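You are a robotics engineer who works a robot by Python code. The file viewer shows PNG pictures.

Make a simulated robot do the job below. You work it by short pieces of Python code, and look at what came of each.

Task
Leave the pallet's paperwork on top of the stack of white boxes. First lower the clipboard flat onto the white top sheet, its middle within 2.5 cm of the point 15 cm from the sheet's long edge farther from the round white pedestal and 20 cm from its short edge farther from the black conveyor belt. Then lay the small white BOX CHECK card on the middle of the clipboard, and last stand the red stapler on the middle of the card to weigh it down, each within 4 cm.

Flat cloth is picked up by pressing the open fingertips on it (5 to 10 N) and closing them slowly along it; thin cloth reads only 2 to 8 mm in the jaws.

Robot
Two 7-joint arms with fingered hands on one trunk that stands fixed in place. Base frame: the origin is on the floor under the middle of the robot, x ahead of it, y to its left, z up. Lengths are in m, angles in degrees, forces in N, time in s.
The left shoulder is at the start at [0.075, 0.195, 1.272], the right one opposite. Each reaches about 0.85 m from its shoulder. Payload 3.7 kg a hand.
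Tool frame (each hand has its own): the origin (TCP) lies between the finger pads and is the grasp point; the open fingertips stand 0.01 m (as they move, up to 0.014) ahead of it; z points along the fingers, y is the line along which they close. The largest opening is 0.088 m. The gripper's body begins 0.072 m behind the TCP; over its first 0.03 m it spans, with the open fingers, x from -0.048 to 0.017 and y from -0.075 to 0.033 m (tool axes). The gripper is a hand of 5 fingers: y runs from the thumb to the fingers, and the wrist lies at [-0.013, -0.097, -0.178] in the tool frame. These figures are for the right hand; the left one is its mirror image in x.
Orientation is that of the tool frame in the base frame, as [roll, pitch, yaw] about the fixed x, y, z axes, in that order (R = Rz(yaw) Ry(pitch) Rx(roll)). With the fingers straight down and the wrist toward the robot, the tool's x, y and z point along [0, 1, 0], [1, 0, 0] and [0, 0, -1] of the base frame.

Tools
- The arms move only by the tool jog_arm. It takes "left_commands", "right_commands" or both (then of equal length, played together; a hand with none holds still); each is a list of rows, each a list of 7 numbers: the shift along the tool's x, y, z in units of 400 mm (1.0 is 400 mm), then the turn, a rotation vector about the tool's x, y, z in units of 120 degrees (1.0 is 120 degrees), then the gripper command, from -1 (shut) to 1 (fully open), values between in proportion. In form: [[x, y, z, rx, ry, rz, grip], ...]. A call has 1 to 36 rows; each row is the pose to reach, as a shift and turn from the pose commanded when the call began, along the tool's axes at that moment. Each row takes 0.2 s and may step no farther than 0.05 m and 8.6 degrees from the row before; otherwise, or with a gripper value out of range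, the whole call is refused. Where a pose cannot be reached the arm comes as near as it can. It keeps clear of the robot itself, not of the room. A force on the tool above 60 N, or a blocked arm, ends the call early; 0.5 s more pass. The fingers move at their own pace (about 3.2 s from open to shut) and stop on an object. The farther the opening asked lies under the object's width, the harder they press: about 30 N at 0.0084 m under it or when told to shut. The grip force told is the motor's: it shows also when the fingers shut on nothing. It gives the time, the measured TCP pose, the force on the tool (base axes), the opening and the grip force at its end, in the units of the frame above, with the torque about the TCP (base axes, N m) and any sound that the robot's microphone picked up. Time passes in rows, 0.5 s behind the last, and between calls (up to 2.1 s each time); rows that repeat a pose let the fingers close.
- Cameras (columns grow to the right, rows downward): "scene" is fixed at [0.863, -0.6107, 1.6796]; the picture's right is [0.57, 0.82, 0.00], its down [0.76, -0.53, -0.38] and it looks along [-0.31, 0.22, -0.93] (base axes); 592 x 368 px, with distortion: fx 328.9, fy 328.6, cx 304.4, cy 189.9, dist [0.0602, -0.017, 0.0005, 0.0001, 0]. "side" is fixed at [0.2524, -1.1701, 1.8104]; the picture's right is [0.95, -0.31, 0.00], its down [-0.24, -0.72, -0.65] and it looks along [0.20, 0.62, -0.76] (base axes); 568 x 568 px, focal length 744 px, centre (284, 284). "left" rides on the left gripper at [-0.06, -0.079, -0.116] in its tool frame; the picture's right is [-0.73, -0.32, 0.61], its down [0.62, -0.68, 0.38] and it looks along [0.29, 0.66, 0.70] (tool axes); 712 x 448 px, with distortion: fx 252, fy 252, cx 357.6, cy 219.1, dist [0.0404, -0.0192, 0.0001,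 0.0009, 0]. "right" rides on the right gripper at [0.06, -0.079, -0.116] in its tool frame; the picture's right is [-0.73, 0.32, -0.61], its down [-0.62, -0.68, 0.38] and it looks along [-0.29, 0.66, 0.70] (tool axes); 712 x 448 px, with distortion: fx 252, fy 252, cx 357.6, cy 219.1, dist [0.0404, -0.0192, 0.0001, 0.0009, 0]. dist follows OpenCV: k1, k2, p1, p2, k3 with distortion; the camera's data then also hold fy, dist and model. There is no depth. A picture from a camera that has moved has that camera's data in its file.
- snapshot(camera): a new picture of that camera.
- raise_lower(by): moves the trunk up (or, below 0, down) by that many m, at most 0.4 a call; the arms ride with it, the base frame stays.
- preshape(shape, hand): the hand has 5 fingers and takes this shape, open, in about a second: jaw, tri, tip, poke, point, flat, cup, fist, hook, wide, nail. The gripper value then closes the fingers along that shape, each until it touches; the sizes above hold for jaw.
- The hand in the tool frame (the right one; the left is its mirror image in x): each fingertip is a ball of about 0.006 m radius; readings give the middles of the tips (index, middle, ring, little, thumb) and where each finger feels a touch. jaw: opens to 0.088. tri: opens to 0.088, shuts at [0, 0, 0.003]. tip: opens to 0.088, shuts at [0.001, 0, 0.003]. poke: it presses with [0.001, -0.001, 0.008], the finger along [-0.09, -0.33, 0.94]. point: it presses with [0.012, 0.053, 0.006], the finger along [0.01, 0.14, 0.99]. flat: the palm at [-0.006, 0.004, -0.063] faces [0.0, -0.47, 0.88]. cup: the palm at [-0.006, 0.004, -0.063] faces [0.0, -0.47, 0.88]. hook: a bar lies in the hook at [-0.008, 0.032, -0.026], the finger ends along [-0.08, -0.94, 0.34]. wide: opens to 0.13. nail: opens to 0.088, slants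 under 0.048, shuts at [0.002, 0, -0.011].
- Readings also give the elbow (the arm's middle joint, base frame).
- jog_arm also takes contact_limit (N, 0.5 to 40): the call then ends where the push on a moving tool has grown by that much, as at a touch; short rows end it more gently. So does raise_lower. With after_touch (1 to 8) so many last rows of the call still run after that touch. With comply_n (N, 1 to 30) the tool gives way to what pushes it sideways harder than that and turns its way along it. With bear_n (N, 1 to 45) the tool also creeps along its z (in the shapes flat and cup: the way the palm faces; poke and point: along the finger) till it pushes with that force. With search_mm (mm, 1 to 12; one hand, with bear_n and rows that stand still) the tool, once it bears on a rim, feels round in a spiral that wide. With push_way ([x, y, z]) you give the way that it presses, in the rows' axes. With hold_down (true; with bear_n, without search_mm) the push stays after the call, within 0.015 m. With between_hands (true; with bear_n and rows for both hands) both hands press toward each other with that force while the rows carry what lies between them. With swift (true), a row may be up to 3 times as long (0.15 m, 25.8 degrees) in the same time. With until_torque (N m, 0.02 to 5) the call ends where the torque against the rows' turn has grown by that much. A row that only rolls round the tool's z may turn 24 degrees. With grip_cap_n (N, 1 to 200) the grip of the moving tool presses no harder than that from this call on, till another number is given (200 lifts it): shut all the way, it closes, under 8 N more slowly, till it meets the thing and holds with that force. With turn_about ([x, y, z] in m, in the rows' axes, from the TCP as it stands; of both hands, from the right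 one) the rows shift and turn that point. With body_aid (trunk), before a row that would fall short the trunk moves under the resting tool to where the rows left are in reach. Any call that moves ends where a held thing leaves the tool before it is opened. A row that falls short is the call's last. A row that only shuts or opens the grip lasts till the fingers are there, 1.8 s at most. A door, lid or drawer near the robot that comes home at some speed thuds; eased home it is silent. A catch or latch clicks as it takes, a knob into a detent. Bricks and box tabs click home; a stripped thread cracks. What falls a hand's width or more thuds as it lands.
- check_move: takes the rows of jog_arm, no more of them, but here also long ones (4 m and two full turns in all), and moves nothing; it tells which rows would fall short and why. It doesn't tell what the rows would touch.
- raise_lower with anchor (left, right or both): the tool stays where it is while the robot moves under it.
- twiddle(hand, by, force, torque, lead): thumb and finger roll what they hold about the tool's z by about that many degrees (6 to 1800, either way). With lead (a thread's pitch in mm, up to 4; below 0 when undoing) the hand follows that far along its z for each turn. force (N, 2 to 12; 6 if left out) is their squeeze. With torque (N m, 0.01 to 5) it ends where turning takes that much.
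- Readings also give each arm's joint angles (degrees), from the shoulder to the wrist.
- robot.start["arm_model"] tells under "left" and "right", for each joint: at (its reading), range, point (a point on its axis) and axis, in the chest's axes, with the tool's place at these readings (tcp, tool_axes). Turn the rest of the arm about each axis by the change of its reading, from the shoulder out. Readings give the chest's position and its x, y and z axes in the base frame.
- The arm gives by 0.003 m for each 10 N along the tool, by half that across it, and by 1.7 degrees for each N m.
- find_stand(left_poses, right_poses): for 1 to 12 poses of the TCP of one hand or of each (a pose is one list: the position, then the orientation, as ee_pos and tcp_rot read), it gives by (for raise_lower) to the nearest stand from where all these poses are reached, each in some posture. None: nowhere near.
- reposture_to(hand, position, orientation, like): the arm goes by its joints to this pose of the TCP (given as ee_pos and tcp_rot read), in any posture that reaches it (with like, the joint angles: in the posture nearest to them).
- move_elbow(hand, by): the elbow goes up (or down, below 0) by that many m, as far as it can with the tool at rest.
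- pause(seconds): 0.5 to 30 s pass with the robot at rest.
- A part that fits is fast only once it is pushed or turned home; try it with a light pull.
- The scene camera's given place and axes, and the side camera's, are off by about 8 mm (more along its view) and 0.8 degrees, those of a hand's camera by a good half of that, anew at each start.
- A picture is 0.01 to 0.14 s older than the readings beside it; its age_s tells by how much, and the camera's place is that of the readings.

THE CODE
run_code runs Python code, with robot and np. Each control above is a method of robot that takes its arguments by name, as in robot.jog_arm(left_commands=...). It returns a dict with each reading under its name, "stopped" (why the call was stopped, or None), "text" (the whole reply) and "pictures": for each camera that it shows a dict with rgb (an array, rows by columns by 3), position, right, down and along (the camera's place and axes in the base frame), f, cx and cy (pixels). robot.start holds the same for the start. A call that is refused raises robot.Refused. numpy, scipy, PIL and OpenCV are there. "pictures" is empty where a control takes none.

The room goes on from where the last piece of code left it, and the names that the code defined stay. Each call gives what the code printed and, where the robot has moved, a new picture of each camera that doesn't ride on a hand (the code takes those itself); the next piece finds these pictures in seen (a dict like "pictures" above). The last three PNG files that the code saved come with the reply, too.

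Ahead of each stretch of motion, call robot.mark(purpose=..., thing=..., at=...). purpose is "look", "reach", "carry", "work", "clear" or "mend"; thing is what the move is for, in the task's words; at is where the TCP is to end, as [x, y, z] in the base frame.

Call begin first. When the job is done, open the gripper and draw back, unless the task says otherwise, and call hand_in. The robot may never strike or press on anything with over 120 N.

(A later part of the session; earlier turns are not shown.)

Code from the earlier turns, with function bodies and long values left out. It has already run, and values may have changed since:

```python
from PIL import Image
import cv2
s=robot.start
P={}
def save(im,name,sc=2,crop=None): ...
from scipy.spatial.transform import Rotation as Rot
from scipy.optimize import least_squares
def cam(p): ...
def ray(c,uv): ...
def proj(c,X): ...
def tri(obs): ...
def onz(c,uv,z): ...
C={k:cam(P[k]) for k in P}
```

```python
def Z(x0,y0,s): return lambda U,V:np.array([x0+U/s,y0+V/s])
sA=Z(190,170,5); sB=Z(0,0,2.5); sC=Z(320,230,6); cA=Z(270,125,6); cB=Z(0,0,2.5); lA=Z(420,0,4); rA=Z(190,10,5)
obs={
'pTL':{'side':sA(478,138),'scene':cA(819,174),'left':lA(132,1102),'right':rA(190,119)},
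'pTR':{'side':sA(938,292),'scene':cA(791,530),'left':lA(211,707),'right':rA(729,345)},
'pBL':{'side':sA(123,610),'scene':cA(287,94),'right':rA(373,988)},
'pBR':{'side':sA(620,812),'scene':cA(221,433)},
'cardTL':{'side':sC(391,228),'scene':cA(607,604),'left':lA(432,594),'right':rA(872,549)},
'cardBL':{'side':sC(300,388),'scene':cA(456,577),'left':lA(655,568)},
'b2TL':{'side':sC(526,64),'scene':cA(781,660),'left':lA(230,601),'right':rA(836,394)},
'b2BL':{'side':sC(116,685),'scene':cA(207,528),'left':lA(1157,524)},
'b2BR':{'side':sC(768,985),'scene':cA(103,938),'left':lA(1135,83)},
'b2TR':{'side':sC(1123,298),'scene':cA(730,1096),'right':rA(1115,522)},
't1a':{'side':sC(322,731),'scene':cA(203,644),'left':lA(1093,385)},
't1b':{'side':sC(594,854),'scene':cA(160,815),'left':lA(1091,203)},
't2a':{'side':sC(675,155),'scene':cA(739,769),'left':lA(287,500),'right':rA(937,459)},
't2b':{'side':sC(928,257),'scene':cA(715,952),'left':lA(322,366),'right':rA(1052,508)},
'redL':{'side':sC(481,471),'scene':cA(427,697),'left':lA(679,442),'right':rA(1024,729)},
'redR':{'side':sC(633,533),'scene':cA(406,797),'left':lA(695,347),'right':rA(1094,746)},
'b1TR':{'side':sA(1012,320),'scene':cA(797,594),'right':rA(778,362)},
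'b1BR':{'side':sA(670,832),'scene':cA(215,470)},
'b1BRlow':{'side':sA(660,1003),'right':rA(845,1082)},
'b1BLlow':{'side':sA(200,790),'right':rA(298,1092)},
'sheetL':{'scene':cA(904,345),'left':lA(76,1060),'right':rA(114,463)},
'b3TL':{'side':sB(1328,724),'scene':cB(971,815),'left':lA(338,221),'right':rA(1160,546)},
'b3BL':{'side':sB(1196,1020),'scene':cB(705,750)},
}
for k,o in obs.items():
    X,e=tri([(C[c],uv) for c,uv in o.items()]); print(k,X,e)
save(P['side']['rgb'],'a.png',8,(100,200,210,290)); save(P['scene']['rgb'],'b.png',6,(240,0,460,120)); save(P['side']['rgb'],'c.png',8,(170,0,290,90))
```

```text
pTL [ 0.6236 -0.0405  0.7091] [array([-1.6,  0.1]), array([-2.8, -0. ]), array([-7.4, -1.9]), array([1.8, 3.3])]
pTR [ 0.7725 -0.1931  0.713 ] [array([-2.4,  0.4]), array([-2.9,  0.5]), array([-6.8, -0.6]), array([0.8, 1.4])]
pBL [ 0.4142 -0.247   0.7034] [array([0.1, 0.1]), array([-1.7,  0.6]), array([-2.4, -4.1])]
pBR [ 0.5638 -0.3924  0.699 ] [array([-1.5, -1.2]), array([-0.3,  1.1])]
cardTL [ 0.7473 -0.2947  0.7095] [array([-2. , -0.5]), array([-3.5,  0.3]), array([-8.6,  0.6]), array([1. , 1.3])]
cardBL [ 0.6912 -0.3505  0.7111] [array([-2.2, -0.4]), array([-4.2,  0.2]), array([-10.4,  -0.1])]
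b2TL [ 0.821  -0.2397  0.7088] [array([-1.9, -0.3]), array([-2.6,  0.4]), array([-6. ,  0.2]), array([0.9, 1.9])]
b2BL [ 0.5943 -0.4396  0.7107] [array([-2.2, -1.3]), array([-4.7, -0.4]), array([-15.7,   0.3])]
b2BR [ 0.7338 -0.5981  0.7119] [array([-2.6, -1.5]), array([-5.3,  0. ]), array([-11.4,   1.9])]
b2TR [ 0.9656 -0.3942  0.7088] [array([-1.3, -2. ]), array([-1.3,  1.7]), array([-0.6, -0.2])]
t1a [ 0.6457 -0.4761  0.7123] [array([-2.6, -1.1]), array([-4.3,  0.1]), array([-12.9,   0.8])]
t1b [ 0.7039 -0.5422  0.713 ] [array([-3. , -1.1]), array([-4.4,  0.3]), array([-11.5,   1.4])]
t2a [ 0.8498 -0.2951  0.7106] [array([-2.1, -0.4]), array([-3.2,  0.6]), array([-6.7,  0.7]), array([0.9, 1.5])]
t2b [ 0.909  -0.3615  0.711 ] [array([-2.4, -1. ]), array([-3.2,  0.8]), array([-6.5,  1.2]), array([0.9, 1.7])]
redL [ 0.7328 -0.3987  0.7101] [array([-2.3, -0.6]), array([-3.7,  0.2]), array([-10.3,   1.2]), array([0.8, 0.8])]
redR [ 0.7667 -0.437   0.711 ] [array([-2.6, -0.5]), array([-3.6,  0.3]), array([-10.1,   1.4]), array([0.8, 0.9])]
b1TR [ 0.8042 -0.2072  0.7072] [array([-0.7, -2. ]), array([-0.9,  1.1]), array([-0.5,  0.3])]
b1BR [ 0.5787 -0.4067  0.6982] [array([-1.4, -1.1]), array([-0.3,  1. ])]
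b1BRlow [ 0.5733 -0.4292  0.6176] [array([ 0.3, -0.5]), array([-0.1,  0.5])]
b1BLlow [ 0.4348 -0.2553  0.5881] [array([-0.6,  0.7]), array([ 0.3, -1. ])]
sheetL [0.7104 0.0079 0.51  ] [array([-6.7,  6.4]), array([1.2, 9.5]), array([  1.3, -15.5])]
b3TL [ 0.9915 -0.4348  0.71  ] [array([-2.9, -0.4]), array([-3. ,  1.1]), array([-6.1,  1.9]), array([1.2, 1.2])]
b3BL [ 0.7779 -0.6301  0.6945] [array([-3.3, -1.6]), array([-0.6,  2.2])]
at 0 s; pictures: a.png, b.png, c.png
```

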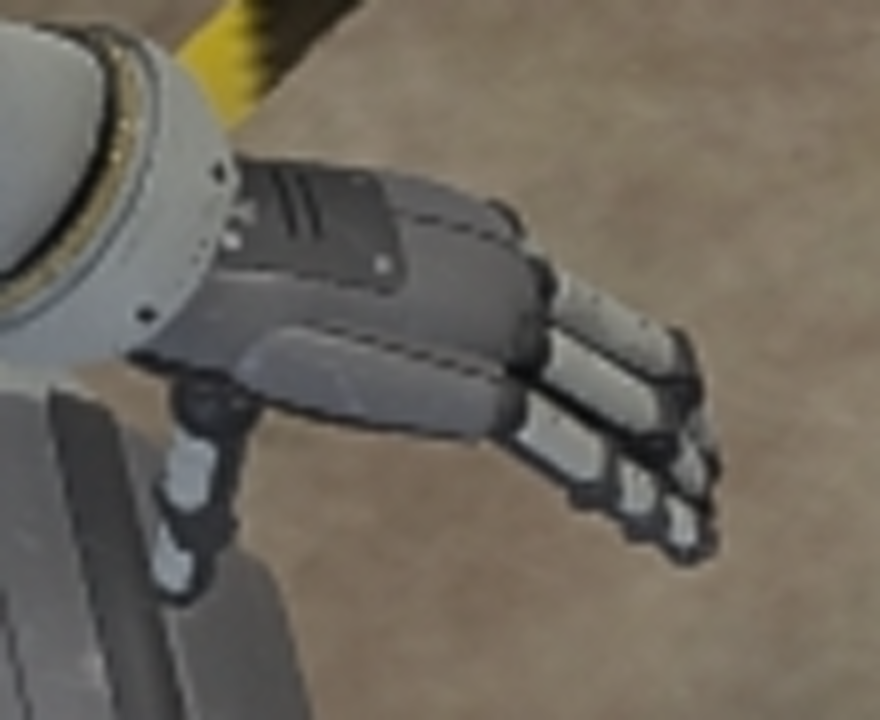

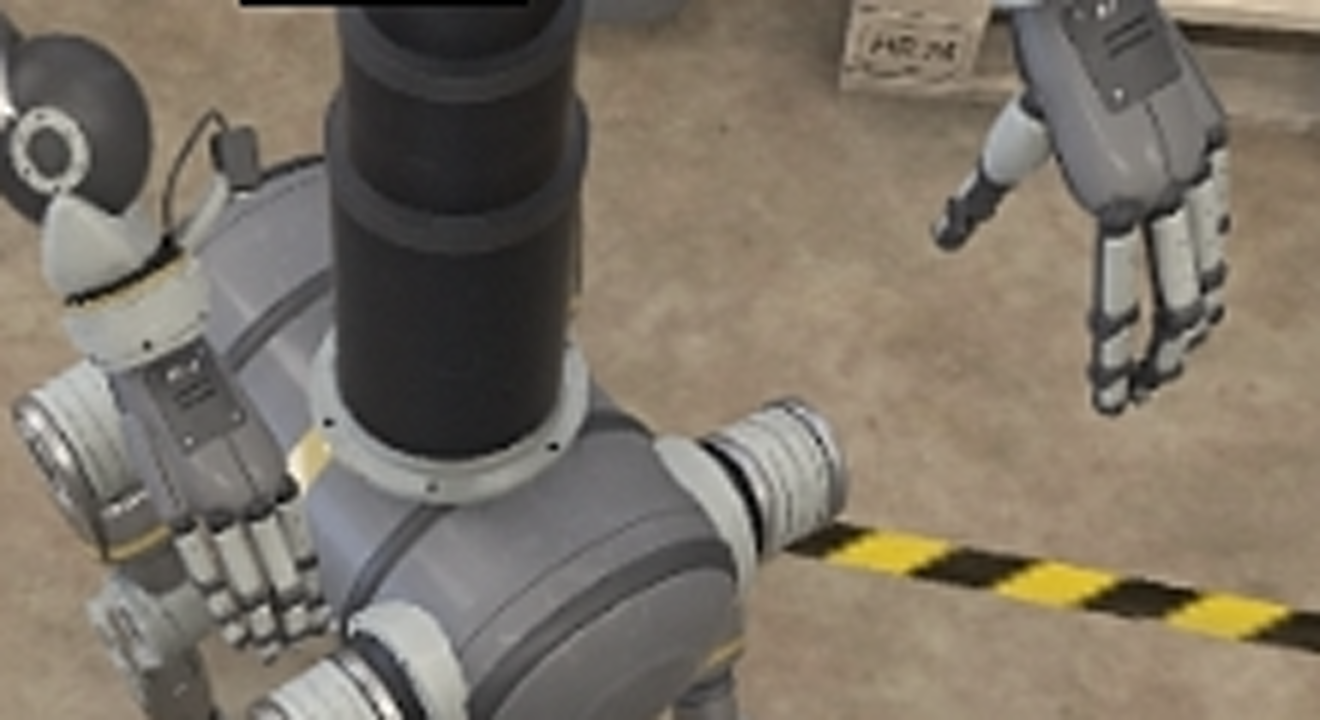

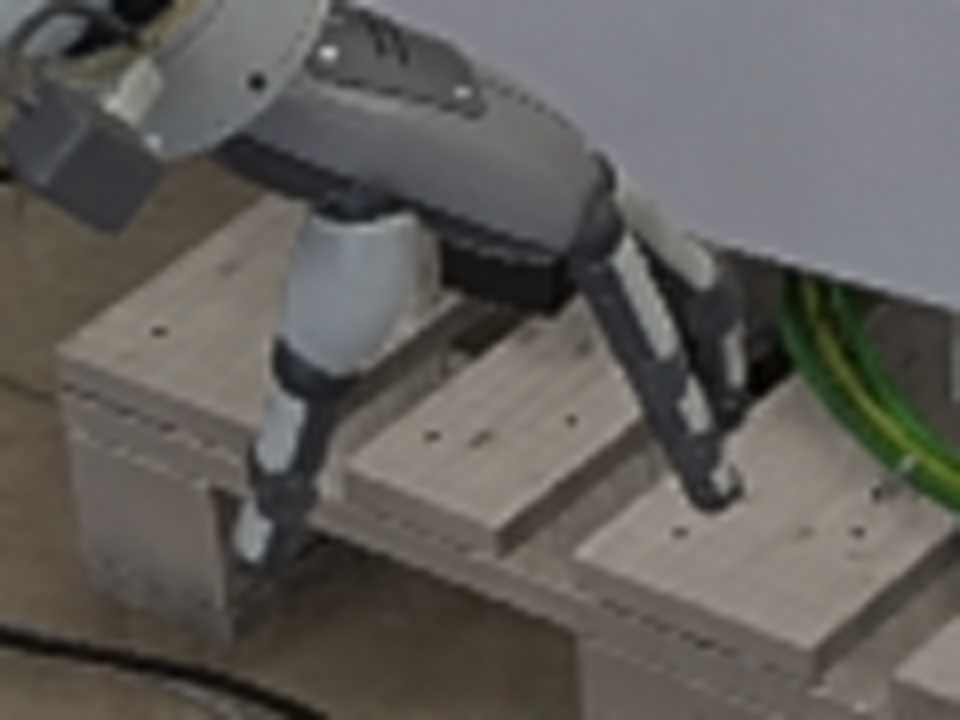

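```python
def pose(r,h): return np.array(r[h+'_ee_pos']),Rot.from_euler('xyz',r[h+'_tcp_rot'],degrees=True).as_matrix()
def tips(r,h):
    p,R=pose(r,h); return p+np.array(r[h+'_fingertips'])@R.T
TL=tips(s,'left');TR=tips(s,'right')
known=[('side',TL[4],(170+254/8,556/8)),('side',TL[0],(170+715/8,488/8)),('scene',TL[4],(240+947/6,237/6)),('scene',TL[0],(240+1108/6,400/6)),
('side',TR[4],(100+178/8,200+580/8)),('side',TR[2],(100+690/8,200+541/8)),
('left',TL[4],(411,366.5)),('left',TL[0],(351.5,205)),('left',TL[1],(336.5,218)),('left',TL[2],(320.5,227)),
('right',TR[4],(311,369)),('right',TR[0],rA(892,1000)),('right',TR[1],rA(962,1062)),('right',TR[2],rA(1042,1110))]
for c,X,uv in known: print(c,proj(C[c],X)[0]-uv)
def adj(c,x):
    d=dict(c); d['R']=c['R']@Rot.from_rotvec(x[:3]).as_matrix(); d['t']=c['t']+c['R']@x[3:]; return d
names=[k for k in obs if k not in('sheetL','b1BRlow','b1BLlow')]; cn=['scene','side','left','right']
X0=np.array([tri([(C[c],uv) for c,uv in obs[k].items()])[0] for k in names])
def res(x):
    cs={c:adj(C[c],x[6*i:6*i+6]) for i,c in enumerate(cn)}; X=x[24:].reshape(-1,3); r=[]
    for k,Xk in zip(names,X):
        for c,uv in obs[k].items(): r+=list((proj(cs[c],Xk)[0]-uv)/0.5)
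    for c,Xk,uv in known: r+=list((proj(cs[c],Xk)[0]-uv)/(1.0 if c in cn[:2] else 2.0))
    for i,c in enumerate(cn):
        f=1 if i<2 else .6
        r+=list(x[6*i:6*i+3]/np.radians(.6*f))+list(x[6*i+3:6*i+6]/(np.array([.006,.006,.01])*f))
    zz=[X[names.index(k),2] for k in ['b2TL','b2BL','b2BR','b2TR','t1a','t1b','t2a','t2b','redL','redR']]
    r+=list((zz-np.mean(zz))/.001)
    zz=X[:4,2]; r+=list((zz-np.mean(zz))/.001)
    return np.array(r)
o=least_squares(res,np.r_[np.zeros(24),X0.ravel()],loss='soft_l1')
print(o.cost)
for i,c in enumerate(cn): print(c,np.degrees(o.x[6*i:6*i+3]),o.x[6*i+3:6*i+6])
CX={c:o.x[6*i:6*i+6] for i,c in enumerate(cn)}
C2={c:adj(C[c],CX[c]) for c in cn}
W={}
for k,ob in obs.items():
    X,e=tri([(C2[c],uv) for c,uv in ob.items()]); W[k]=X; print(k,X,e)
for c,X,uv in known: print(c,proj(C2[c],X)[0]-uv)
```

```text
side [-4.736  -0.8271]
side [-6.5342 -0.355 ]
scene [-4.2507 -4.5018]
scene [-5.1042 -4.0159]
side [-4.823  -0.9222]
side [-6.7776 -0.7763]
left [-15.5912 -17.5483]
left [-6.7722  0.5573]
left [-5.0723 -0.432 ]
left [-4.3441  0.339 ]
right [  6.5734 -13.8319]
right [ 1.4036 -0.8988]
right [ 1.578  -1.0187]
right [ 0.9485 -0.9701]
22.190707190062536
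scene [ 0.1764 -0.8115 -0.2256] [-0.0006 -0.0031 -0.0096]
side [ 0.0102 -0.3037 -0.1012] [-0.0017 -0.002   0.0061]
left [-0.0895 -0.0177 -0.0722] [-0.0048 -0.0008  0.0109]
right [-0.1757 -0.0637  0.1378] [ 0.0018 -0.0017  0.005 ]
pTL [ 0.6154 -0.0457  0.719 ] [array([ 0.4, -0.2]), array([-0.2,  0.1]), array([0.2, 0.4]), array([-0.2, -0.4])]
pTR [ 0.764  -0.1935  0.7185] [array([-0.6,  0.6]), array([-0. ,  0.2]), array([-0.1, -0.6]), array([-0.3, -0.6])]
pBL [ 0.4049 -0.2545  0.7185] [array([0.4, 0.2]), array([-0. , -0.2]), array([-0.2, -0. ])]
pBR [ 0.553  -0.4024  0.7172] [array([-0.1, -0. ]), array([-0.,  0.])]
cardTL [ 0.7404 -0.2936  0.7134] [array([ 0.1, -0.2]), array([-0.1,  0. ]), array([-0.2,  0.2]), array([0.1, 0.1])]
cardBL [ 0.6856 -0.348   0.7135] [array([-0.1, -0.1]), array([-0.1,  0.1]), array([-0.2,  0. ])]
b2TL [ 0.8127 -0.2391  0.7132] [array([-0.1,  0. ]), array([ 0.4, -0.1]), array([ 0.4, -0.2]), array([-0.1,  0.2])]
b2BL [ 0.59   -0.4379  0.712 ] [array([ 0.3, -0.2]), array([-0.3, -0.1]), array([-0.4,  0.4])]
b2BR [ 0.7304 -0.5954  0.712 ] [array([0.6, 0. ]), array([-0.4, -0.4]), array([-0.8,  0.4])]
b2TR [ 0.9537 -0.3956  0.7129] [array([0.1, 0.2]), array([-0.2, -0.1]), array([-0.1, -0.3])]
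t1a [ 0.6415 -0.4739  0.7134] [array([ 0., -0.]), array([0.2, 0.1]), array([ 0.9, -0.1])]
t1b [ 0.7001 -0.5397  0.7135] [array([-0. ,  0.1]), array([0.3, 0. ]), array([ 0.6, -0.2])]
t2a [ 0.8421 -0.2936  0.7139] [array([-0.1,  0.1]), array([-0.1,  0. ]), array([-0.2, -0.1]), array([-0.,  0.])]
t2b [ 0.9018 -0.3591  0.7131] [array([-0.1, -0.3]), array([0.1, 0. ]), array([-0.2, -0. ]), array([0. , 0.4])]
redL [ 0.7273 -0.3967  0.7126] [array([0., 0.]), array([ 0.2, -0. ]), array([0.2, 0. ]), array([0.1, 0.2])]
redR [ 0.7613 -0.4347  0.7129] [array([-0.2,  0.3]), array([ 0.4, -0.1]), array([-0. , -0.2]), array([0.2, 0.3])]
b1TR [ 0.7908 -0.2121  0.7146] [array([ 0. , -0.4]), array([-0.2,  0.1]), array([-0.1,  0.1])]
b1BR [ 0.5678 -0.4163  0.7163] [array([0.1, 0.1]), array([ 0. , -0.1])]
b1BRlow [ 0.565  -0.4269  0.6261] [array([ 0.8, -1.2]), array([-0.3,  1.2])]
b1BLlow [ 0.4274 -0.2582  0.6024] [array([ 0.4, -0.4]), array([-0.2,  0.7])]
sheetL [0.7014 0.0007 0.5248] [array([-3.9,  6.4]), array([ 6.3, 10.4]), array([  0.5, -17.5])]
b3TL [ 0.985  -0.4318  0.711 ] [array([-0.3,  0.6]), array([ 0.3, -0. ]), array([-0.3,  0.2]), array([0.4, 0. ])]
b3BL [ 0.7661 -0.6352  0.7114] [array([-0.3, -0.1]), array([-0. ,  0.2])]
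side [ 0.1968 -0.5511]
side [-1.3779 -0.1033]
scene [ 0.4655 -0.3379]
scene [-0.6148 -0.0993]
side [-0.4857  0.1103]
side [-2.241   0.3362]
left [-0.4361 -2.7402]
left [-0.3997  0.4302]
left [0.2551 0.1529]
left [-0.0071  1.4837]
right [ 1.3664 -4.5591]
right [-0.5504  0.4852]
right [0.1102 0.6081]
right [-0.066   0.8739]
at 0 s; pictures: none, as the robot has not moved
```

```python
save(P['side']['rgb'],'a.png',5,(70,310,270,568)); save(P['scene']['rgb'],'b.png',5,(90,125,320,368)); save(P['side']['rgb'],'c.png',10,(320,420,425,530))
```

```text
at 0 s; pictures: a.png, b.png, c.png
```

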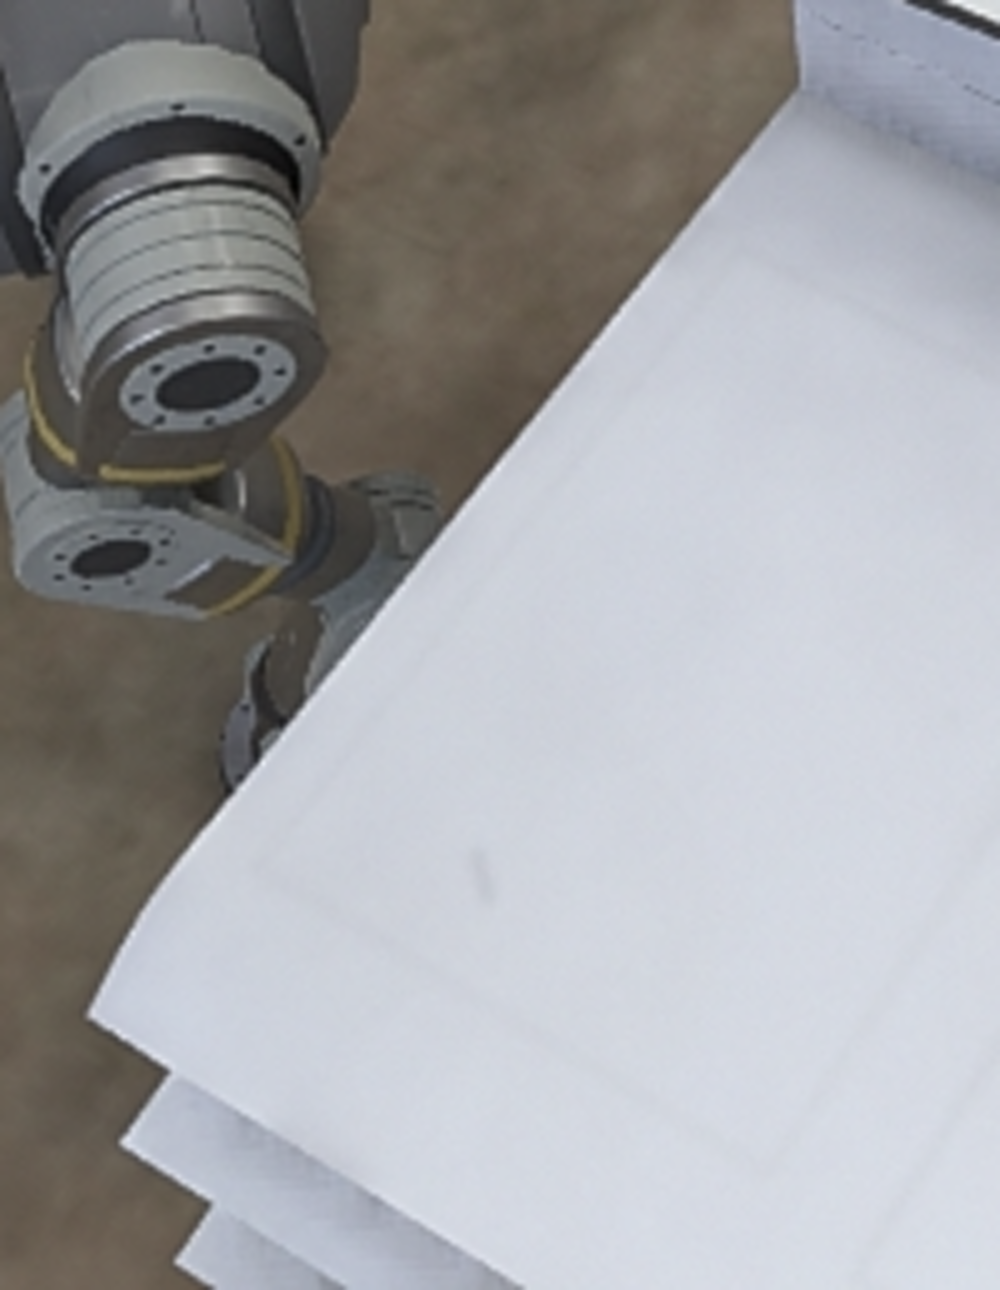

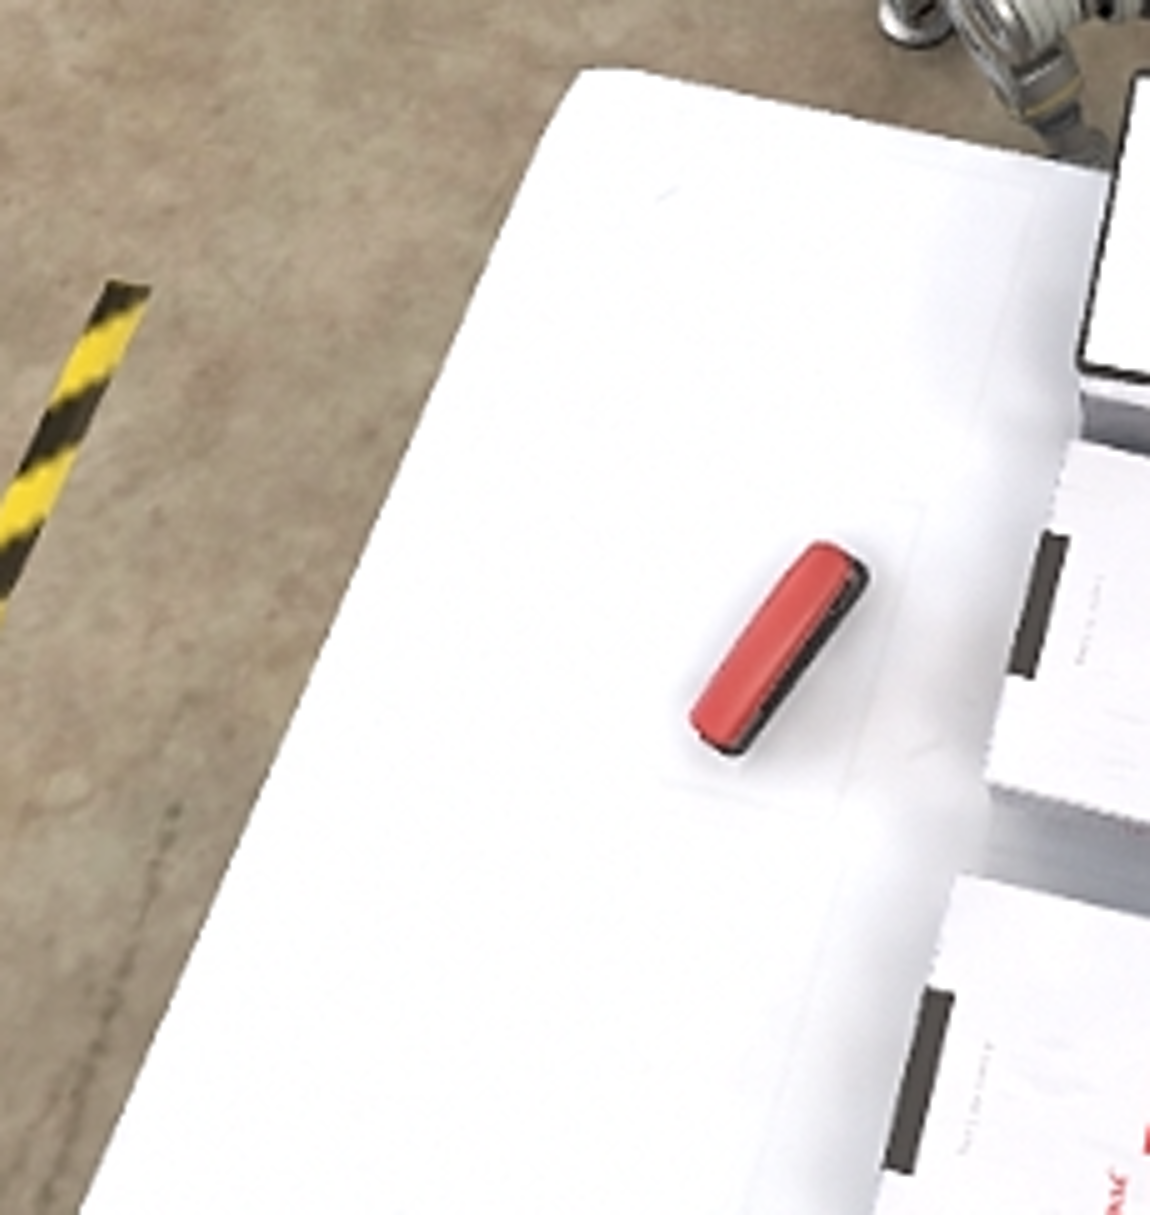

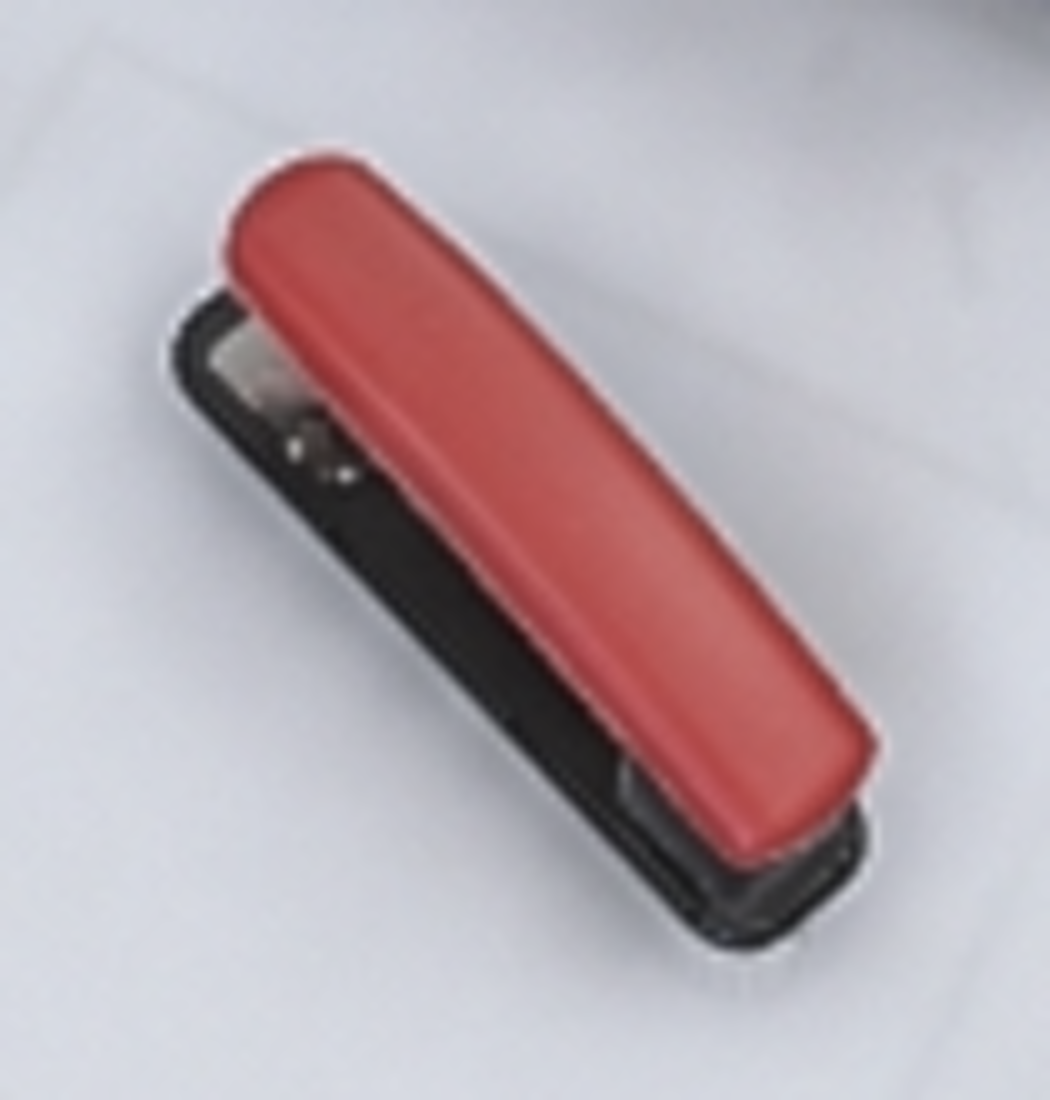

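```python
sD=Z(70,310,5); cD=Z(90,125,5); sE=Z(320,420,10)
S,N,Rr,L=C2['side'],C2['scene'],C2['right'],C2['left']
print('mark',tri([(S,sD(483,875)),(N,cD(667,195))]))
print('corner',tri([(S,sD(87,1016)),(N,cD(582,70))]))
print('crease',tri([(S,sE(100,38)),(N,cD(922,505))]))
print('mark2',tri([(S,sE(960,235)),(N,cD(926,750))]))
print('st rear a',tri([(S,sE(880,742)),(N,cD(728,750))]),'b',tri([(S,sE(742,862)),(N,cD(690,722))]))
print('st front',tri([(S,sE(272,178)),(N,cD(835,545))]))
u=np.array([0.665,-0.747,0]);u/=np.linalg.norm(u);v=np.array([-u[1],u[0],0])
uv=lambda X:np.array([X@u,X@v,X[2]])
for z in (0.60,0.61,0.62):
    print(z)
    print(' short side',[uv(onz(S,sD(*q),z))[:2] for q in [(798,92),(600,333),(440,535),(235,790)]])
    print(' short scene',[uv(onz(N,q,z))[:2] for q in [cA(904,345),cD(1105,171),cD(900,127),cD(680,79)]])
    print(' short right',[uv(onz(Rr,np.array(q)/2,z))[:2] for q in [(499,462),(513,600),(543,890)]])
    print(' long side',[uv(onz(S,sD(*q),z))[:2] for q in [(172,1072),(350,1180),(520,1288)]])
    print(' long scene',[uv(onz(N,cD(*q),z))[:2] for q in [(530,165),(420,415),(300,700),(80,1212)]])
    print(' long right',[uv(onz(Rr,np.array(q)/2,z))[:2] for q in [(885,893),(1040,728)]])
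    print(' b2 low',uv(onz(S,sC(712,1180),z)),uv(onz(S,sC(100,885),z)),uv(onz(S,sA(660,1003),z)),uv(onz(S,sA(200,790),z)))
for k in W: print(k,uv(W[k]))
```

```text
mark (array([ 0.2328, -0.5553,  0.6037]), [array([0.2, 0.2]), array([ 0. , -0.1])])
corner (array([ 0.0926, -0.5556,  0.5879]), [array([-0.1, -0.1]), array([-0.,  0.])])
crease (array([ 0.5416, -0.5299,  0.6061]), [array([-0.5, -0.3]), array([-0.1,  0.3])])
mark2 (array([ 0.6779, -0.6136,  0.5994]), [array([0.4, 0.2]), array([ 0.1, -0.2])])
st rear a (array([ 0.6132, -0.7139,  0.6379]), [array([1. , 0.6]), array([ 0.2, -0.6])]) b (array([ 0.5838, -0.7251,  0.6351]), [array([1. , 0.6]), array([ 0.2, -0.6])])
st front (array([ 0.5477, -0.5936,  0.6598]), [array([-0.2, -0.1]), array([-0. ,  0.1])])
0.6
 short side [array([0.4757, 0.1465]), array([0.4735, 0.0102]), array([ 0.4737, -0.0929]), array([ 0.473 , -0.2123])]
 short scene [array([0.4745, 0.5164]), array([0.4735, 0.1137]), array([ 0.4732, -0.0451]), array([ 0.4724, -0.2194])]
 short right [array([0.4777, 0.1451]), array([0.4758, 0.0333]), array([ 0.4739, -0.1486])]
 long side [array([ 0.5197, -0.3038]), array([ 0.5936, -0.3029]), array([ 0.6625, -0.3034])]
 long scene [array([ 0.5687, -0.3036]), array([ 0.7718, -0.3069]), array([ 0.9726, -0.3056]), array([ 1.2689, -0.3043])]
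 long right [array([ 0.7854, -0.2987]), array([ 1.2154, -0.2959])]
 b2 low [0.9302 0.1506 0.6   ] [0.7189 0.1512 0.6   ] [0.6869 0.1509 0.6   ] [0.4759 0.1477 0.6   ]
0.61
 short side [array([0.4804, 0.1404]), array([0.4782, 0.0052]), array([ 0.4784, -0.097 ]), array([ 0.4777, -0.2154])]
 short scene [array([0.4796, 0.5139]), array([0.4786, 0.1149]), array([ 0.4783, -0.0425]), array([ 0.4775, -0.2152])]
 short right [array([0.4743, 0.1414]), array([0.4725, 0.0324]), array([ 0.4706, -0.1451])]
 long side [array([ 0.5239, -0.3062]), array([ 0.5973, -0.3053]), array([ 0.6656, -0.3057])]
 long scene [array([ 0.5729, -0.2986]), array([ 0.7742, -0.3019]), array([ 0.9731, -0.3006]), array([ 1.2667, -0.2994])]
 long right [array([ 0.7745, -0.2915]), array([ 1.194 , -0.2888])]
 b2 low [0.9311 0.1445 0.61  ] [0.7215 0.1451 0.61  ] [0.6898 0.1448 0.61  ] [0.4805 0.1417 0.61  ]
0.62
 short side [array([0.4851, 0.1344]), array([0.4829, 0.0003]), array([ 0.483 , -0.1011]), array([ 0.4824, -0.2185])]
 short scene [array([0.4847, 0.5113]), array([0.4837, 0.116 ]), array([ 0.4834, -0.0399]), array([ 0.4827, -0.211 ])]
 short right [array([0.4709, 0.1378]), array([0.4692, 0.0315]), array([ 0.4674, -0.1416])]
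 long side [array([ 0.5282, -0.3085]), array([ 0.601 , -0.3076]), array([ 0.6687, -0.308 ])]
 long scene [array([ 0.5772, -0.2936]), array([ 0.7766, -0.2969]), array([ 0.9737, -0.2957]), array([ 1.2645, -0.2944])]
 long right [array([ 0.7636, -0.2843]), array([ 1.1727, -0.2817])]
 b2 low [0.932  0.1384 0.62  ] [0.7242 0.139  0.62  ] [0.6927 0.1387 0.62  ] [0.4852 0.1356 0.62  ]
pTL [0.4434 0.4293 0.719 ]
pTR [0.6525 0.442  0.7185]
pBL [0.4593 0.1332 0.7185]
pBR [0.6683 0.1455 0.7172]
cardTL [0.7116 0.3578 0.7134]
cardBL [0.7158 0.2807 0.7135]
b2TL [0.719  0.448  0.7132]
b2BL [0.7194 0.1495 0.712 ]
b2BR [0.9304 0.1496 0.712 ]
b2TR [0.9296 0.4493 0.7129]
t1a [0.7805 0.164  0.7134]
t1b [0.8686 0.1641 0.7135]
t2a [0.7793 0.4338 0.7139]
t2b [0.8679 0.4348 0.7131]
redL [0.7798 0.2795 0.7126]
redR [0.8309 0.2796 0.7129]
b1TR [0.6843 0.4496 0.7146]
b1BR [0.6885 0.1472 0.7163]
b1BRlow [0.6945 0.1381 0.6261]
b1BLlow [0.4771 0.1476 0.6024]
sheetL [0.4658 0.5244 0.5248]
b3TL [0.9774 0.4486 0.711 ]
b3BL [0.9838 0.1499 0.7114]
at 0 s; pictures: none, as the robot has not moved
```

```python
ZS=0.603; ZB=0.713; ez=np.array([0,0,1.])
B=lambda a,b,z:a*u+b*v+z*ez
goal=B(0.675,-0.153,ZS); print('goal',goal)
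pL,RL=pose(s,'left')
for n,a,b in [('mcp',(595,225),(1118,215)),('pip',(672,378),(1115,325)),('dip',(705,450),(1110,378)),('tip',(715,488),(1108,400)),('tmcp',(305,385),(990,188)),('tip',(280,495),(962,215)),('ttip',(254,556),(947,237))]:
    X,e=tri([(S,(170+a[0]/8,a[1]/8)),(N,(240+b[0]/6,b[1]/6))]); print(n,(X-pL)@RL)
print('stapler base',[uv(onz(S,sE(*q),ZS+.004)) for q in [(170,360),(200,410),(700,935),(775,945),(865,860),(215,292)]],[uv(onz(N,cD(*q),ZS+.004)) for q in [(868,582),(742,752),(850,548)]])
AM=s['arm_model']
def fk(h,q,cp,cR):
    m=AM[h];T=np.eye(4);pts=[]
    for i in range(7):
        a=np.array(m['axis'][i]);a/=np.linalg.norm(a);p=np.array(m['point'][i])
        pts.append(T[:3,:3]@p+T[:3,3])
        R=Rot.from_rotvec(a*np.radians(q[i]-m['at'][i])).as_matrix();M=np.eye(4);M[:3,:3]=R;M[:3,3]=p-R@p;T=T@M
    p=T[:3,:3]@np.array(m['tcp'])+T[:3,3];R=T[:3,:3]@np.array(m['tool_axes']).T
    return cp+cR@p,cR@R,cp+np.array(pts)@cR.T
cp0=np.array(s['chest position']);cR0=np.array(s['chest axes']).T
print(fk('right',s['right_joint angles'],cp0,cR0))
def RB(yaw,pitch,roll=0):
    # palm up: thumb on top. yaw from u toward v, pitch down
    a=np.radians(yaw);b=np.radians(pitch);d=np.cos(a)*u+np.sin(a)*v
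    z=np.cos(b)*d-np.sin(b)*ez;y=-np.sin(b)*d-np.cos(b)*ez
    return np.array([np.cross(y,z),y,z]).T@Rot.from_euler('z',roll,degrees=True).as_matrix()
def RA(yaw,pitch,roll=0): return RB(yaw,pitch,roll+180)
eul=lambda R:list(Rot.from_matrix(R).as_euler('xyz',degrees=True))
PS={'grasp':(B(.465,.30,.716),RB(3,-10)),'place':(B(.585,-.145,.62),RB(6,20)),'rel':(B(.55,-.145,.63),RB(6,45)),
'drag':(B(.77,.33,.725),RB(50,30)),'cardg':(B(.76,.135,.714),RB(70,0)),'cardp':(B(.675,-.18,.63),RB(60,35)),'stap':(B(.872,-.006,.63),RA(70,90)),'stap2':(B(.872,-.006,.63),RA(70,90)@Rot.from_euler('y',-20,degrees=True).as_matrix())}
for k,(p,R) in PS.items():
    r=robot.find_stand(right_poses=[list(p)+eul(R)]); print(k,R[:,2],r['text'])
```

```text
goal [ 0.3345 -0.6059  0.603 ]
mcp [-0.0098  0.0254 -0.0684]
pip [-0.0077  0.041  -0.0289]
dip [-0.0075  0.0482 -0.0094]
tip [-0.006   0.0505  0.0012]
tmcp [-0.0032 -0.0356 -0.0361]
tip [-0.0033 -0.0442 -0.0141]
ttip [-0.0001 -0.0502  0.002 ]
stapler base [array([0.7984, 0.0007, 0.607 ]), array([ 0.8075, -0.0052,  0.607 ]), array([ 0.9246, -0.0483,  0.607 ]), array([ 0.9362, -0.0436,  0.607 ]), array([ 0.943 , -0.0223,  0.607 ]), array([0.7991, 0.0166, 0.607 ])] [array([0.8147, 0.0318, 0.607 ]), array([ 0.9393, -0.0151,  0.607 ]), array([0.7952, 0.0134, 0.607 ])]
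(array([ 0.2953, -0.3147,  0.895 ]), array([[-0.0008,  1.    , -0.0021],
       [ 1.    ,  0.0008, -0.0013],
       [-0.0013, -0.0021, -1.    ]]), array([[ 0.0753, -0.1247,  1.2716],
       [ 0.0753, -0.1947,  1.2716],
       [ 0.037 , -0.2848,  1.2521],
       [-0.0319, -0.499 ,  1.1848],
       [ 0.0478, -0.4576,  1.135 ],
       [ 0.1988, -0.3271,  1.0731],
       [ 0.2318, -0.3272,  1.0291]]))
grasp [ 0.6924 -0.7003  0.1736] by: -0.1
place [ 0.6948 -0.6327 -0.342 ] by: -0.1
rel [ 0.5228 -0.4761 -0.7071] by: -0.1
drag [ 0.8657  0.0253 -0.5   ] by: -0.2
cardg [0.9293 0.3694 0.    ] by: -0.2
cardp [ 0.8022  0.1658 -0.5736] by: -0.2
stap [ 0.  0. -1.] by: None
stap2 [ 0.1263 -0.3178 -0.9397] by: -0.2
at 0 s; pictures: scene, side
```

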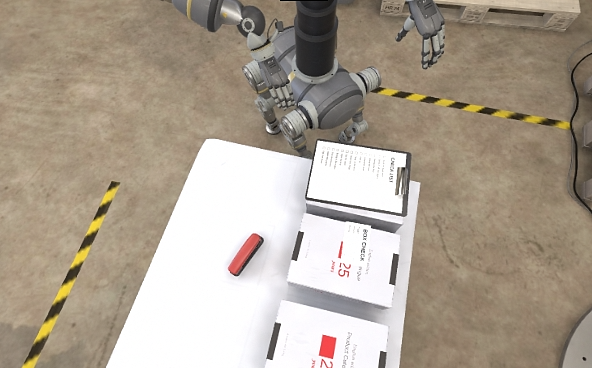

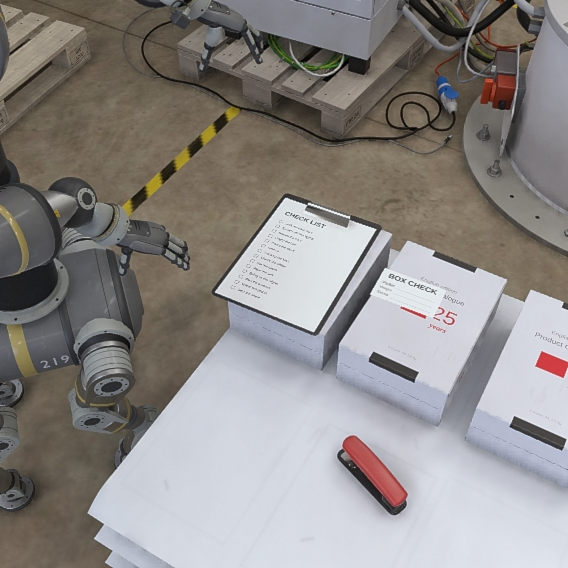

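```python
def ik(h,p,R,q0,cp,cR,w=0.0005):
    lo,hi=np.array(AM[h]['range']).T
    def f(q):
        a,b,_=fk(h,q,cp,cR)
        return np.r_[(a-p)*10,Rot.from_matrix(b@R.T).as_rotvec()*2,(q-q0)*w]
    o=least_squares(f,np.clip(q0,lo+2.1,hi-2.1),bounds=(lo+2,hi-2),max_nfev=60)
    return o.x,np.linalg.norm(o.fun[:6])
rng=np.random.default_rng(0)
cp1=cp0-0.2*ez
lo,hi=np.array(AM['right']['range']).T
for k,(p,R) in PS.items():
    print(k)
    for q0 in ([0,30,0,80,0,-40,60],[0,30,0,80,90,-40,120],[0,30,0,80,-90,-40,-60],[0,30,0,80,0,40,-120],[0,30,0,80,90,40,90]):
        q,e=ik('right',p,R,np.array(q0,float),cp1,cR0)
        print('   ',np.round(q),round(e,3),fk('right',q,cp1,cR0)[2][3])
print('hip',tri([(S,sB(278,967)),(N,cB(715,325))]))
```

```text
grasp
    [  5. -21. -13.  94. 105.  65.  65.] 0.002 [ 0.1064 -0.0692  0.7635]
    [  5. -21. -13.  94. 105.  65.  65.] 0.001 [ 0.1064 -0.0692  0.7635]
    [   6.  -16.  -17.   94.  -71.  -70. -113.] 0.001 [ 0.1135 -0.0937  0.7554]
    [   5.  -21.  -13.   94.  -75.  -65. -115.] 0.001 [ 0.1063 -0.0692  0.7635]
    [  6. -19. -15.  94. 106.  67.  66.] 0.001 [ 0.109  -0.0788  0.7601]
place
    [  8. -15.  73. 114.  10. -73. 147.] 0.001 [ 0.1046 -0.1387  0.7435]
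    [-11.  -5.  54. 114.  15. -68. 170.] 0.001 [ 0.0034 -0.1895  0.7454]
    [-59.  72.   8. 114.   2. -44. -74.] 0.002 [-0.0014 -0.5121  1.0007]
    [ -46.   43.   19.  114.   14.  -49. -118.] 0.001 [-0.0907 -0.4284  0.9   ]
    [-64. 105. -13. 114. 162.  46. 160.] 0.101 [ 0.1609 -0.5177  1.0735]
rel
    [  19.  -10.   75.  116.  -12. -103.  144.] 0.001 [ 0.1626 -0.166   0.7504]
    [  -3.    0.   56.  116.    9. -104.  170.] 0.001 [ 0.0468 -0.2209  0.7398]
    [ -43.   45.   28.  116.   45.  -73. -135.] 0.002 [-0.0744 -0.4407  0.9022]
    [-20. 102. -42. 116.  42. -27. -79.] 0.001 [ 0.116  -0.5245  1.1061]
    [-49. 117. -30. 115. 162.  17. 170.] 0.186 [ 0.2021 -0.498   1.1312]
drag
    [ 59.   8.  21.  40.  -4. -73. 158.] 0.002 [ 0.3594 -0.2495  0.9045]
    [ 58.  18. -10.  40.  23. -71. 170.] 0.002 [ 0.3482 -0.2951  0.9072]
    [  75.   34.  -83.   43.   77.  -52. -170.] 0.048 [ 0.3511 -0.3583  0.9778]
    [  77.   34.  -87.   43.   81.  -51. -170.] 0.043 [ 0.3531 -0.3582  0.9837]
    [ 62.   3.  36.  40. 162.  72. -28.] 0.002 [ 0.3674 -0.2293  0.9131]
cardg
    [ 26.  20.  38.  70.  50. -75. 114.] 0.001 [ 0.2068 -0.3262  0.794 ]
    [ 15.  46.   1.  70.  85. -48. 127.] 0.0 [ 0.1461 -0.4338  0.8493]
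    [ 17.  56. -16.  70. -80.  36. -54.] 0.001 [ 0.1451 -0.4659  0.8893]
    [ 30.  66. -46.  70. -53.  25. -65.] 0.003 [ 0.16   -0.4908  0.9421]
    [ 18.  57. -18.  70. 102. -35. 125.] 0.001 [ 0.1456 -0.4684  0.8933]
cardp
    [  2.  25.  61.  80.  32. -95. 111.] 0.001 [ 0.0763 -0.3602  0.7814]
    [-34.  53.  32.  80.  77. -61. 135.] 0.001 [-0.0217 -0.4701  0.9092]
    [-50.  68.  25.  80. -84.  43. -43.] 0.001 [-0.0015 -0.5077  0.9834]
    [-63.  77.  25.  80. -69.  33. -47.] 0.004 [ 0.0261 -0.5214  1.0218]
    [-51.  69.  24.  80.  97. -42. 137.] 0.001 [ 0.0002 -0.509   0.9867]
stap
    [ 54.  44.  12.  11.  56. -55. -86.] 0.48 [ 0.2721 -0.4305  0.9401]
    [ 62.  40.  98.  11. 150.  57.  84.] 0.481 [ 0.2724 -0.4308  0.9412]
    [ 56.  41.  45.  11.  23. -57. -89.] 0.48 [ 0.2727 -0.4305  0.9411]
    [ 55.  43.  28.  11.  41. -56. -87.] 0.48 [ 0.2726 -0.4305  0.941 ]
    [ 59.  50. -75.  11. -39.  48.  92.] 0.48 [ 0.2726 -0.4306  0.9411]
stap2
    [ 53.  41.  23.  12.  47. -45. -98.] 0.105 [ 0.2742 -0.4223  0.9293]
    [ 52.  33.  -4.   4. 162.  -1. 170.] 1.203 [ 0.3018 -0.373   0.9028]
    [  56.   39.   58.   11.   13.  -47. -103.] 0.105 [ 0.2755 -0.4229  0.932 ]
    [ 54.  41.  31.  11.  39. -46. -99.] 0.105 [ 0.2751 -0.4228  0.9313]
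    [ 60.  38.  90.  11. 162.  47.  72.] 0.106 [ 0.2759 -0.4224  0.9318]
hip (array([ 0.1688, -0.245 ,  0.4812]), [array([1.7, 1.5]), array([ 0.3, -1.1])])
at 0 s; pictures: none, as the robot has not moved
```

```python
def iku(p,R,q0,j,val,cp,cR,h='right'):
    def f(q):
        a,b,_=fk(h,q,cp,cR)
        return np.r_[(a-p)*10,Rot.from_matrix(b@R.T).as_rotvec()*2,(q[j]-val)*0.005]
    o=least_squares(f,q0,max_nfev=60);return o.x,np.linalg.norm(o.fun[:6])
for dz in (.12,.2,.27):
  cp1=cp0-dz*ez
  for k in ('grasp','place','rel'):
    p,R=PS[k];print(dz,k)
    q,e=ik('right',p,R,np.array([0,30,0,80,-90,-40,-60.]),cp1,cR0)
    for val in (-10,0,15,30,45,60):
        q,e=iku(p,R,q,1,val,cp1,cR0); print('   ',np.round(q),round(e,3),fk('right',q,cp1,cR0)[2][3])
```

```text
0.12 grasp
    [  9. -10. -22.  79. -70. -69. -97.] 0.0 [ 0.1285 -0.1259  0.829 ]
    [ 15.  -0. -36.  79. -57. -80. -91.] 0.0 [ 0.1571 -0.1769  0.8282]
    [ 36.  15. -74.  79. -24. -99. -70.] 0.0 [ 0.2535 -0.2528  0.875 ]
    [  47.   17.  -90.   79.  -10. -102.  -60.] 0.009 [ 0.2936 -0.2612  0.9076]
    [  47.   17.  -90.   79.  -10. -102.  -60.] 0.018 [ 0.2934 -0.2626  0.9078]
    [  47.   17.  -90.   80.  -10. -102.  -60.] 0.028 [ 0.2932 -0.264   0.908 ]
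0.12 place
    [  -2.  -10.   62.   99.   14.  -56. -205.] 0.0 [ 0.0501 -0.1631  0.82  ]
    [ -16.   -0.   45.   99.   16.  -51. -183.] 0.0 [-0.02   -0.216   0.8321]
    [ -27.   15.   29.   99.   15.  -46. -157.] 0.0 [-0.0685 -0.2948  0.8671]
    [ -33.   30.   16.   99.   11.  -42. -132.] 0.0 [-0.0777 -0.3683  0.9106]
    [ -37.   45.    4.   99.    5.  -40. -107.] 0.0 [-0.0572 -0.4314  0.9565]
    [-35.  60. -12.  99.  -2. -39. -82.] 0.0 [-0.0119 -0.4798  1.0007]
0.12 rel
    [  13.  -10.   72.  103.   -7.  -89. -211.] 0.0 [ 0.1305 -0.1651  0.8234]
    [  -6.   -0.   52.  103.   10.  -88. -188.] 0.0 [ 0.0308 -0.2184  0.8213]
    [ -20.   15.   36.  103.   24.  -82. -167.] 0.0 [-0.0376 -0.2977  0.8545]
    [ -30.   30.   24.  103.   34.  -73. -150.] 0.0 [-0.0616 -0.3716  0.9034]
    [ -36.   45.   14.  103.   41.  -62. -136.] 0.0 [-0.0533 -0.4351  0.9585]
    [ -40.   60.    4.  103.   45.  -51. -121.] 0.0 [-0.0192 -0.4838  1.0133]
0.2 grasp
    [   9.  -10.  -23.   94.  -66.  -76. -111.] 0.0 [ 0.1258 -0.1251  0.7488]
    [  14.    0.  -35.   94.  -56.  -87. -105.] 0.0 [ 0.1552 -0.1776  0.7477]
    [  30.   15.  -59.   94.  -34. -104.  -88.] 0.0 [ 0.231  -0.2558  0.7824]
    [  54.   21.  -90.   94.   -4. -112.  -64.] 0.005 [ 0.3167 -0.2874  0.86  ]
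    [  54.   21.  -90.   94.   -4. -112.  -64.] 0.014 [ 0.3164 -0.2885  0.8602]
    [  54.   22.  -90.   95.   -4. -112.  -64.] 0.023 [ 0.3161 -0.2897  0.8604]
0.2 place
    [  -3.  -10.   62.  114.   13.  -70. -200.] 0.0 [ 0.0456 -0.163   0.7403]
    [ -17.    0.   48.  114.   17.  -66. -181.] 0.0 [-0.0288 -0.217   0.7549]
    [ -30.   15.   35.  114.   18.  -59. -158.] 0.0 [-0.0856 -0.2974  0.7974]
    [ -39.   30.   26.  114.   17.  -53. -137.] 0.0 [-0.1018 -0.3724  0.8509]
    [ -47.   45.   18.  114.   14.  -49. -115.] 0.0 [-0.0869 -0.4367  0.908 ]
    [-54.  60.  12. 114.   8. -46. -93.] 0.0 [-0.0467 -0.4861  0.9628]
0.2 rel
    [  19.  -10.   75.  116.  -12. -103. -217.] 0.0 [ 0.1645 -0.1655  0.751 ]
    [  -3.    0.   56.  116.    8. -104. -190.] 0.0 [ 0.0488 -0.2196  0.7395]
    [ -20.   15.   42.  116.   26.  -96. -167.] 0.0 [-0.0362 -0.3002  0.7748]
    [ -32.   30.   33.  116.   38.  -86. -150.] 0.0 [-0.0733 -0.3754  0.833 ]
    [ -43.   45.   28.  116.   45.  -73. -136.] 0.0 [-0.0747 -0.4399  0.9012]
    [ -56.   60.   26.  116.   50.  -60. -122.] 0.0 [-0.0461 -0.4894  0.9713]
0.27 grasp
    [  12.  -10.  -25.  104.  -63.  -84. -121.] 0.0 [ 0.1414 -0.1241  0.6818]
    [  17.    0.  -35.  104.  -55.  -95. -115.] 0.0 [ 0.1727 -0.1774  0.6825]
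    [  33.   15.  -55.  104.  -34. -111.  -98.] 0.0 [ 0.2434 -0.2568  0.7196]
    [  61.   24.  -90.  104.    2. -119.  -66.] 0.004 [ 0.3391 -0.3005  0.826 ]
    [  61.   24.  -90.  104.    2. -119.  -66.] 0.012 [ 0.3388 -0.3016  0.8262]
    [  61.   24.  -90.  104.    2. -119.  -66.] 0.021 [ 0.3385 -0.3026  0.8263]
0.27 place
    [   4.  -10.   67.  125.   11.  -85. -204.] 0.0 [ 0.0811 -0.1641  0.669 ]
    [ -13.   -0.   53.  125.   17.  -80. -183.] 0.0 [-0.0111 -0.2187  0.6797]
    [ -30.   15.   42.  125.   22.  -72. -160.] 0.0 [-0.0845 -0.3001  0.7278]
    [ -42.   30.   35.  125.   24.  -64. -140.] 0.0 [-0.1123 -0.3759  0.7928]
    [ -54.   45.   31.  125.   22.  -56. -119.] 0.0 [-0.1042 -0.4411  0.8647]
    [-70.  60.  33. 125.  17. -50. -97.] 0.0 [-0.0647 -0.491   0.9365]
0.27 rel
    [  45.  -10.   90.  125.  -35. -105. -242.] 0.0 [ 0.2889 -0.168   0.7461]
    [   7.    0.   62.  125.    1. -118. -199.] 0.0 [ 0.1027 -0.2212  0.6697]
    [ -14.   15.   49.  125.   26. -111. -169.] 0.0 [-0.0099 -0.3026  0.6971]
    [ -31.   30.   42.  125.   42.  -99. -150.] 0.0 [-0.0677 -0.3785  0.762 ]
    [ -47.   45.   40.  125.   51.  -83. -136.] 0.0 [-0.0839 -0.4436  0.8456]
    [ -69.   60.   45.  125.   58.  -66. -123.] 0.0 [-0.0607 -0.4935  0.9396]
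at 0 s; pictures: none, as the robot has not moved
```

```python
q=np.array(s['left_joint angles'])
for dz in (.05,.1,.15,.2,.25):
    q,e=ik('left',pL,RL,q,cp0-dz*ez,cR0); print(dz,np.round(q),round(e,3),fk('left',q,cp0-dz*ez,cR0)[2][3])
Ry=lambda a:Rot.from_euler('y',a,degrees=True).as_matrix()
Rx=lambda a:Rot.from_euler('x',a,degrees=True).as_matrix()
T={'drag':(B(.77,.31,.722),RA(60,85)),'drag2':(B(.77,.31,.722),RA(75,60)),'cardg':(B(.775,.135,.714),RA(90,45)),'cardg2':(B(.775,.135,.714),RA(90,30)),'cardp':(B(.675,-.18,.63),RA(90,50))}
for a in (5,10,15,20): T['st%d'%a]=(B(.872,-.008,.63),RA(70,90)@Ry(-a))
for k,(p,R) in T.items():
    q,e=ik('right',p,R,np.array([40,30,0,60,20,-50,-60.]),cp0-.22*ez,cR0)
    print(k,robot.find_stand(right_poses=[list(p)+eul(R)])['text'],np.round(q),round(e,3))
for x in (.85,.88,.91,.94,.97,1.0):
    print(x,robot.find_stand(right_poses=[[x,-.2,.95]+eul(RA(48.3,30))])['text'])
```

```text
0.05 [  75.    9.  -63.  109.   37. -113.   75.] 0.0 [0.3931 0.2229 1.1226]
0.1 [  85.   10.  -64.  108.   47. -113.   78.] 0.0 [0.405  0.2258 1.1276]
0.15 [  93.   10.  -64.  105.   55. -113.   79.] 0.0 [0.4079 0.2252 1.1261]
0.2 [ 101.    9.  -64.  100.   61. -113.   78.] 0.0 [0.4046 0.2223 1.1204]
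0.25 [ 108.    8.  -63.   94.   66. -113.   75.] 0.0 [0.3963 0.2173 1.1113]
drag by: -0.2 [ 58.  18.   8.  41.  27. -61. -36.] 0.0
drag2 by: -0.2 [ 53.  19.  23.  39.  58. -58. -76.] 0.001
cardg by: -0.2 [  55.   38.   43.   11.   68.  -86. -110.] 0.088
cardg2 by: -0.2 [  50.   36.   47.   11.   80.  -89. -114.] 0.256
cardp by: None [  16.   53.   55.   11.   83. -105. -124.] 0.201
st5 by: -0.2 [ 56.  44.  20.  11.  47. -56. -88.] 0.324
st10 by: -0.2 [ 56.  43.  21.  11.  46. -53. -91.] 0.227
st15 by: -0.2 [ 55.  43.  22.  11.  45. -51. -94.] 0.132
st20 by: -0.2 [ 55.  42.  22.  12.  46. -48. -97.] 0.04
0.85 by: -0.2
0.88 by: -0.2
0.91 by: -0.2
0.94 by: -0.2
0.97 by: -0.2
1.0 by: -0.2
at 0 s; pictures: scene, side
```

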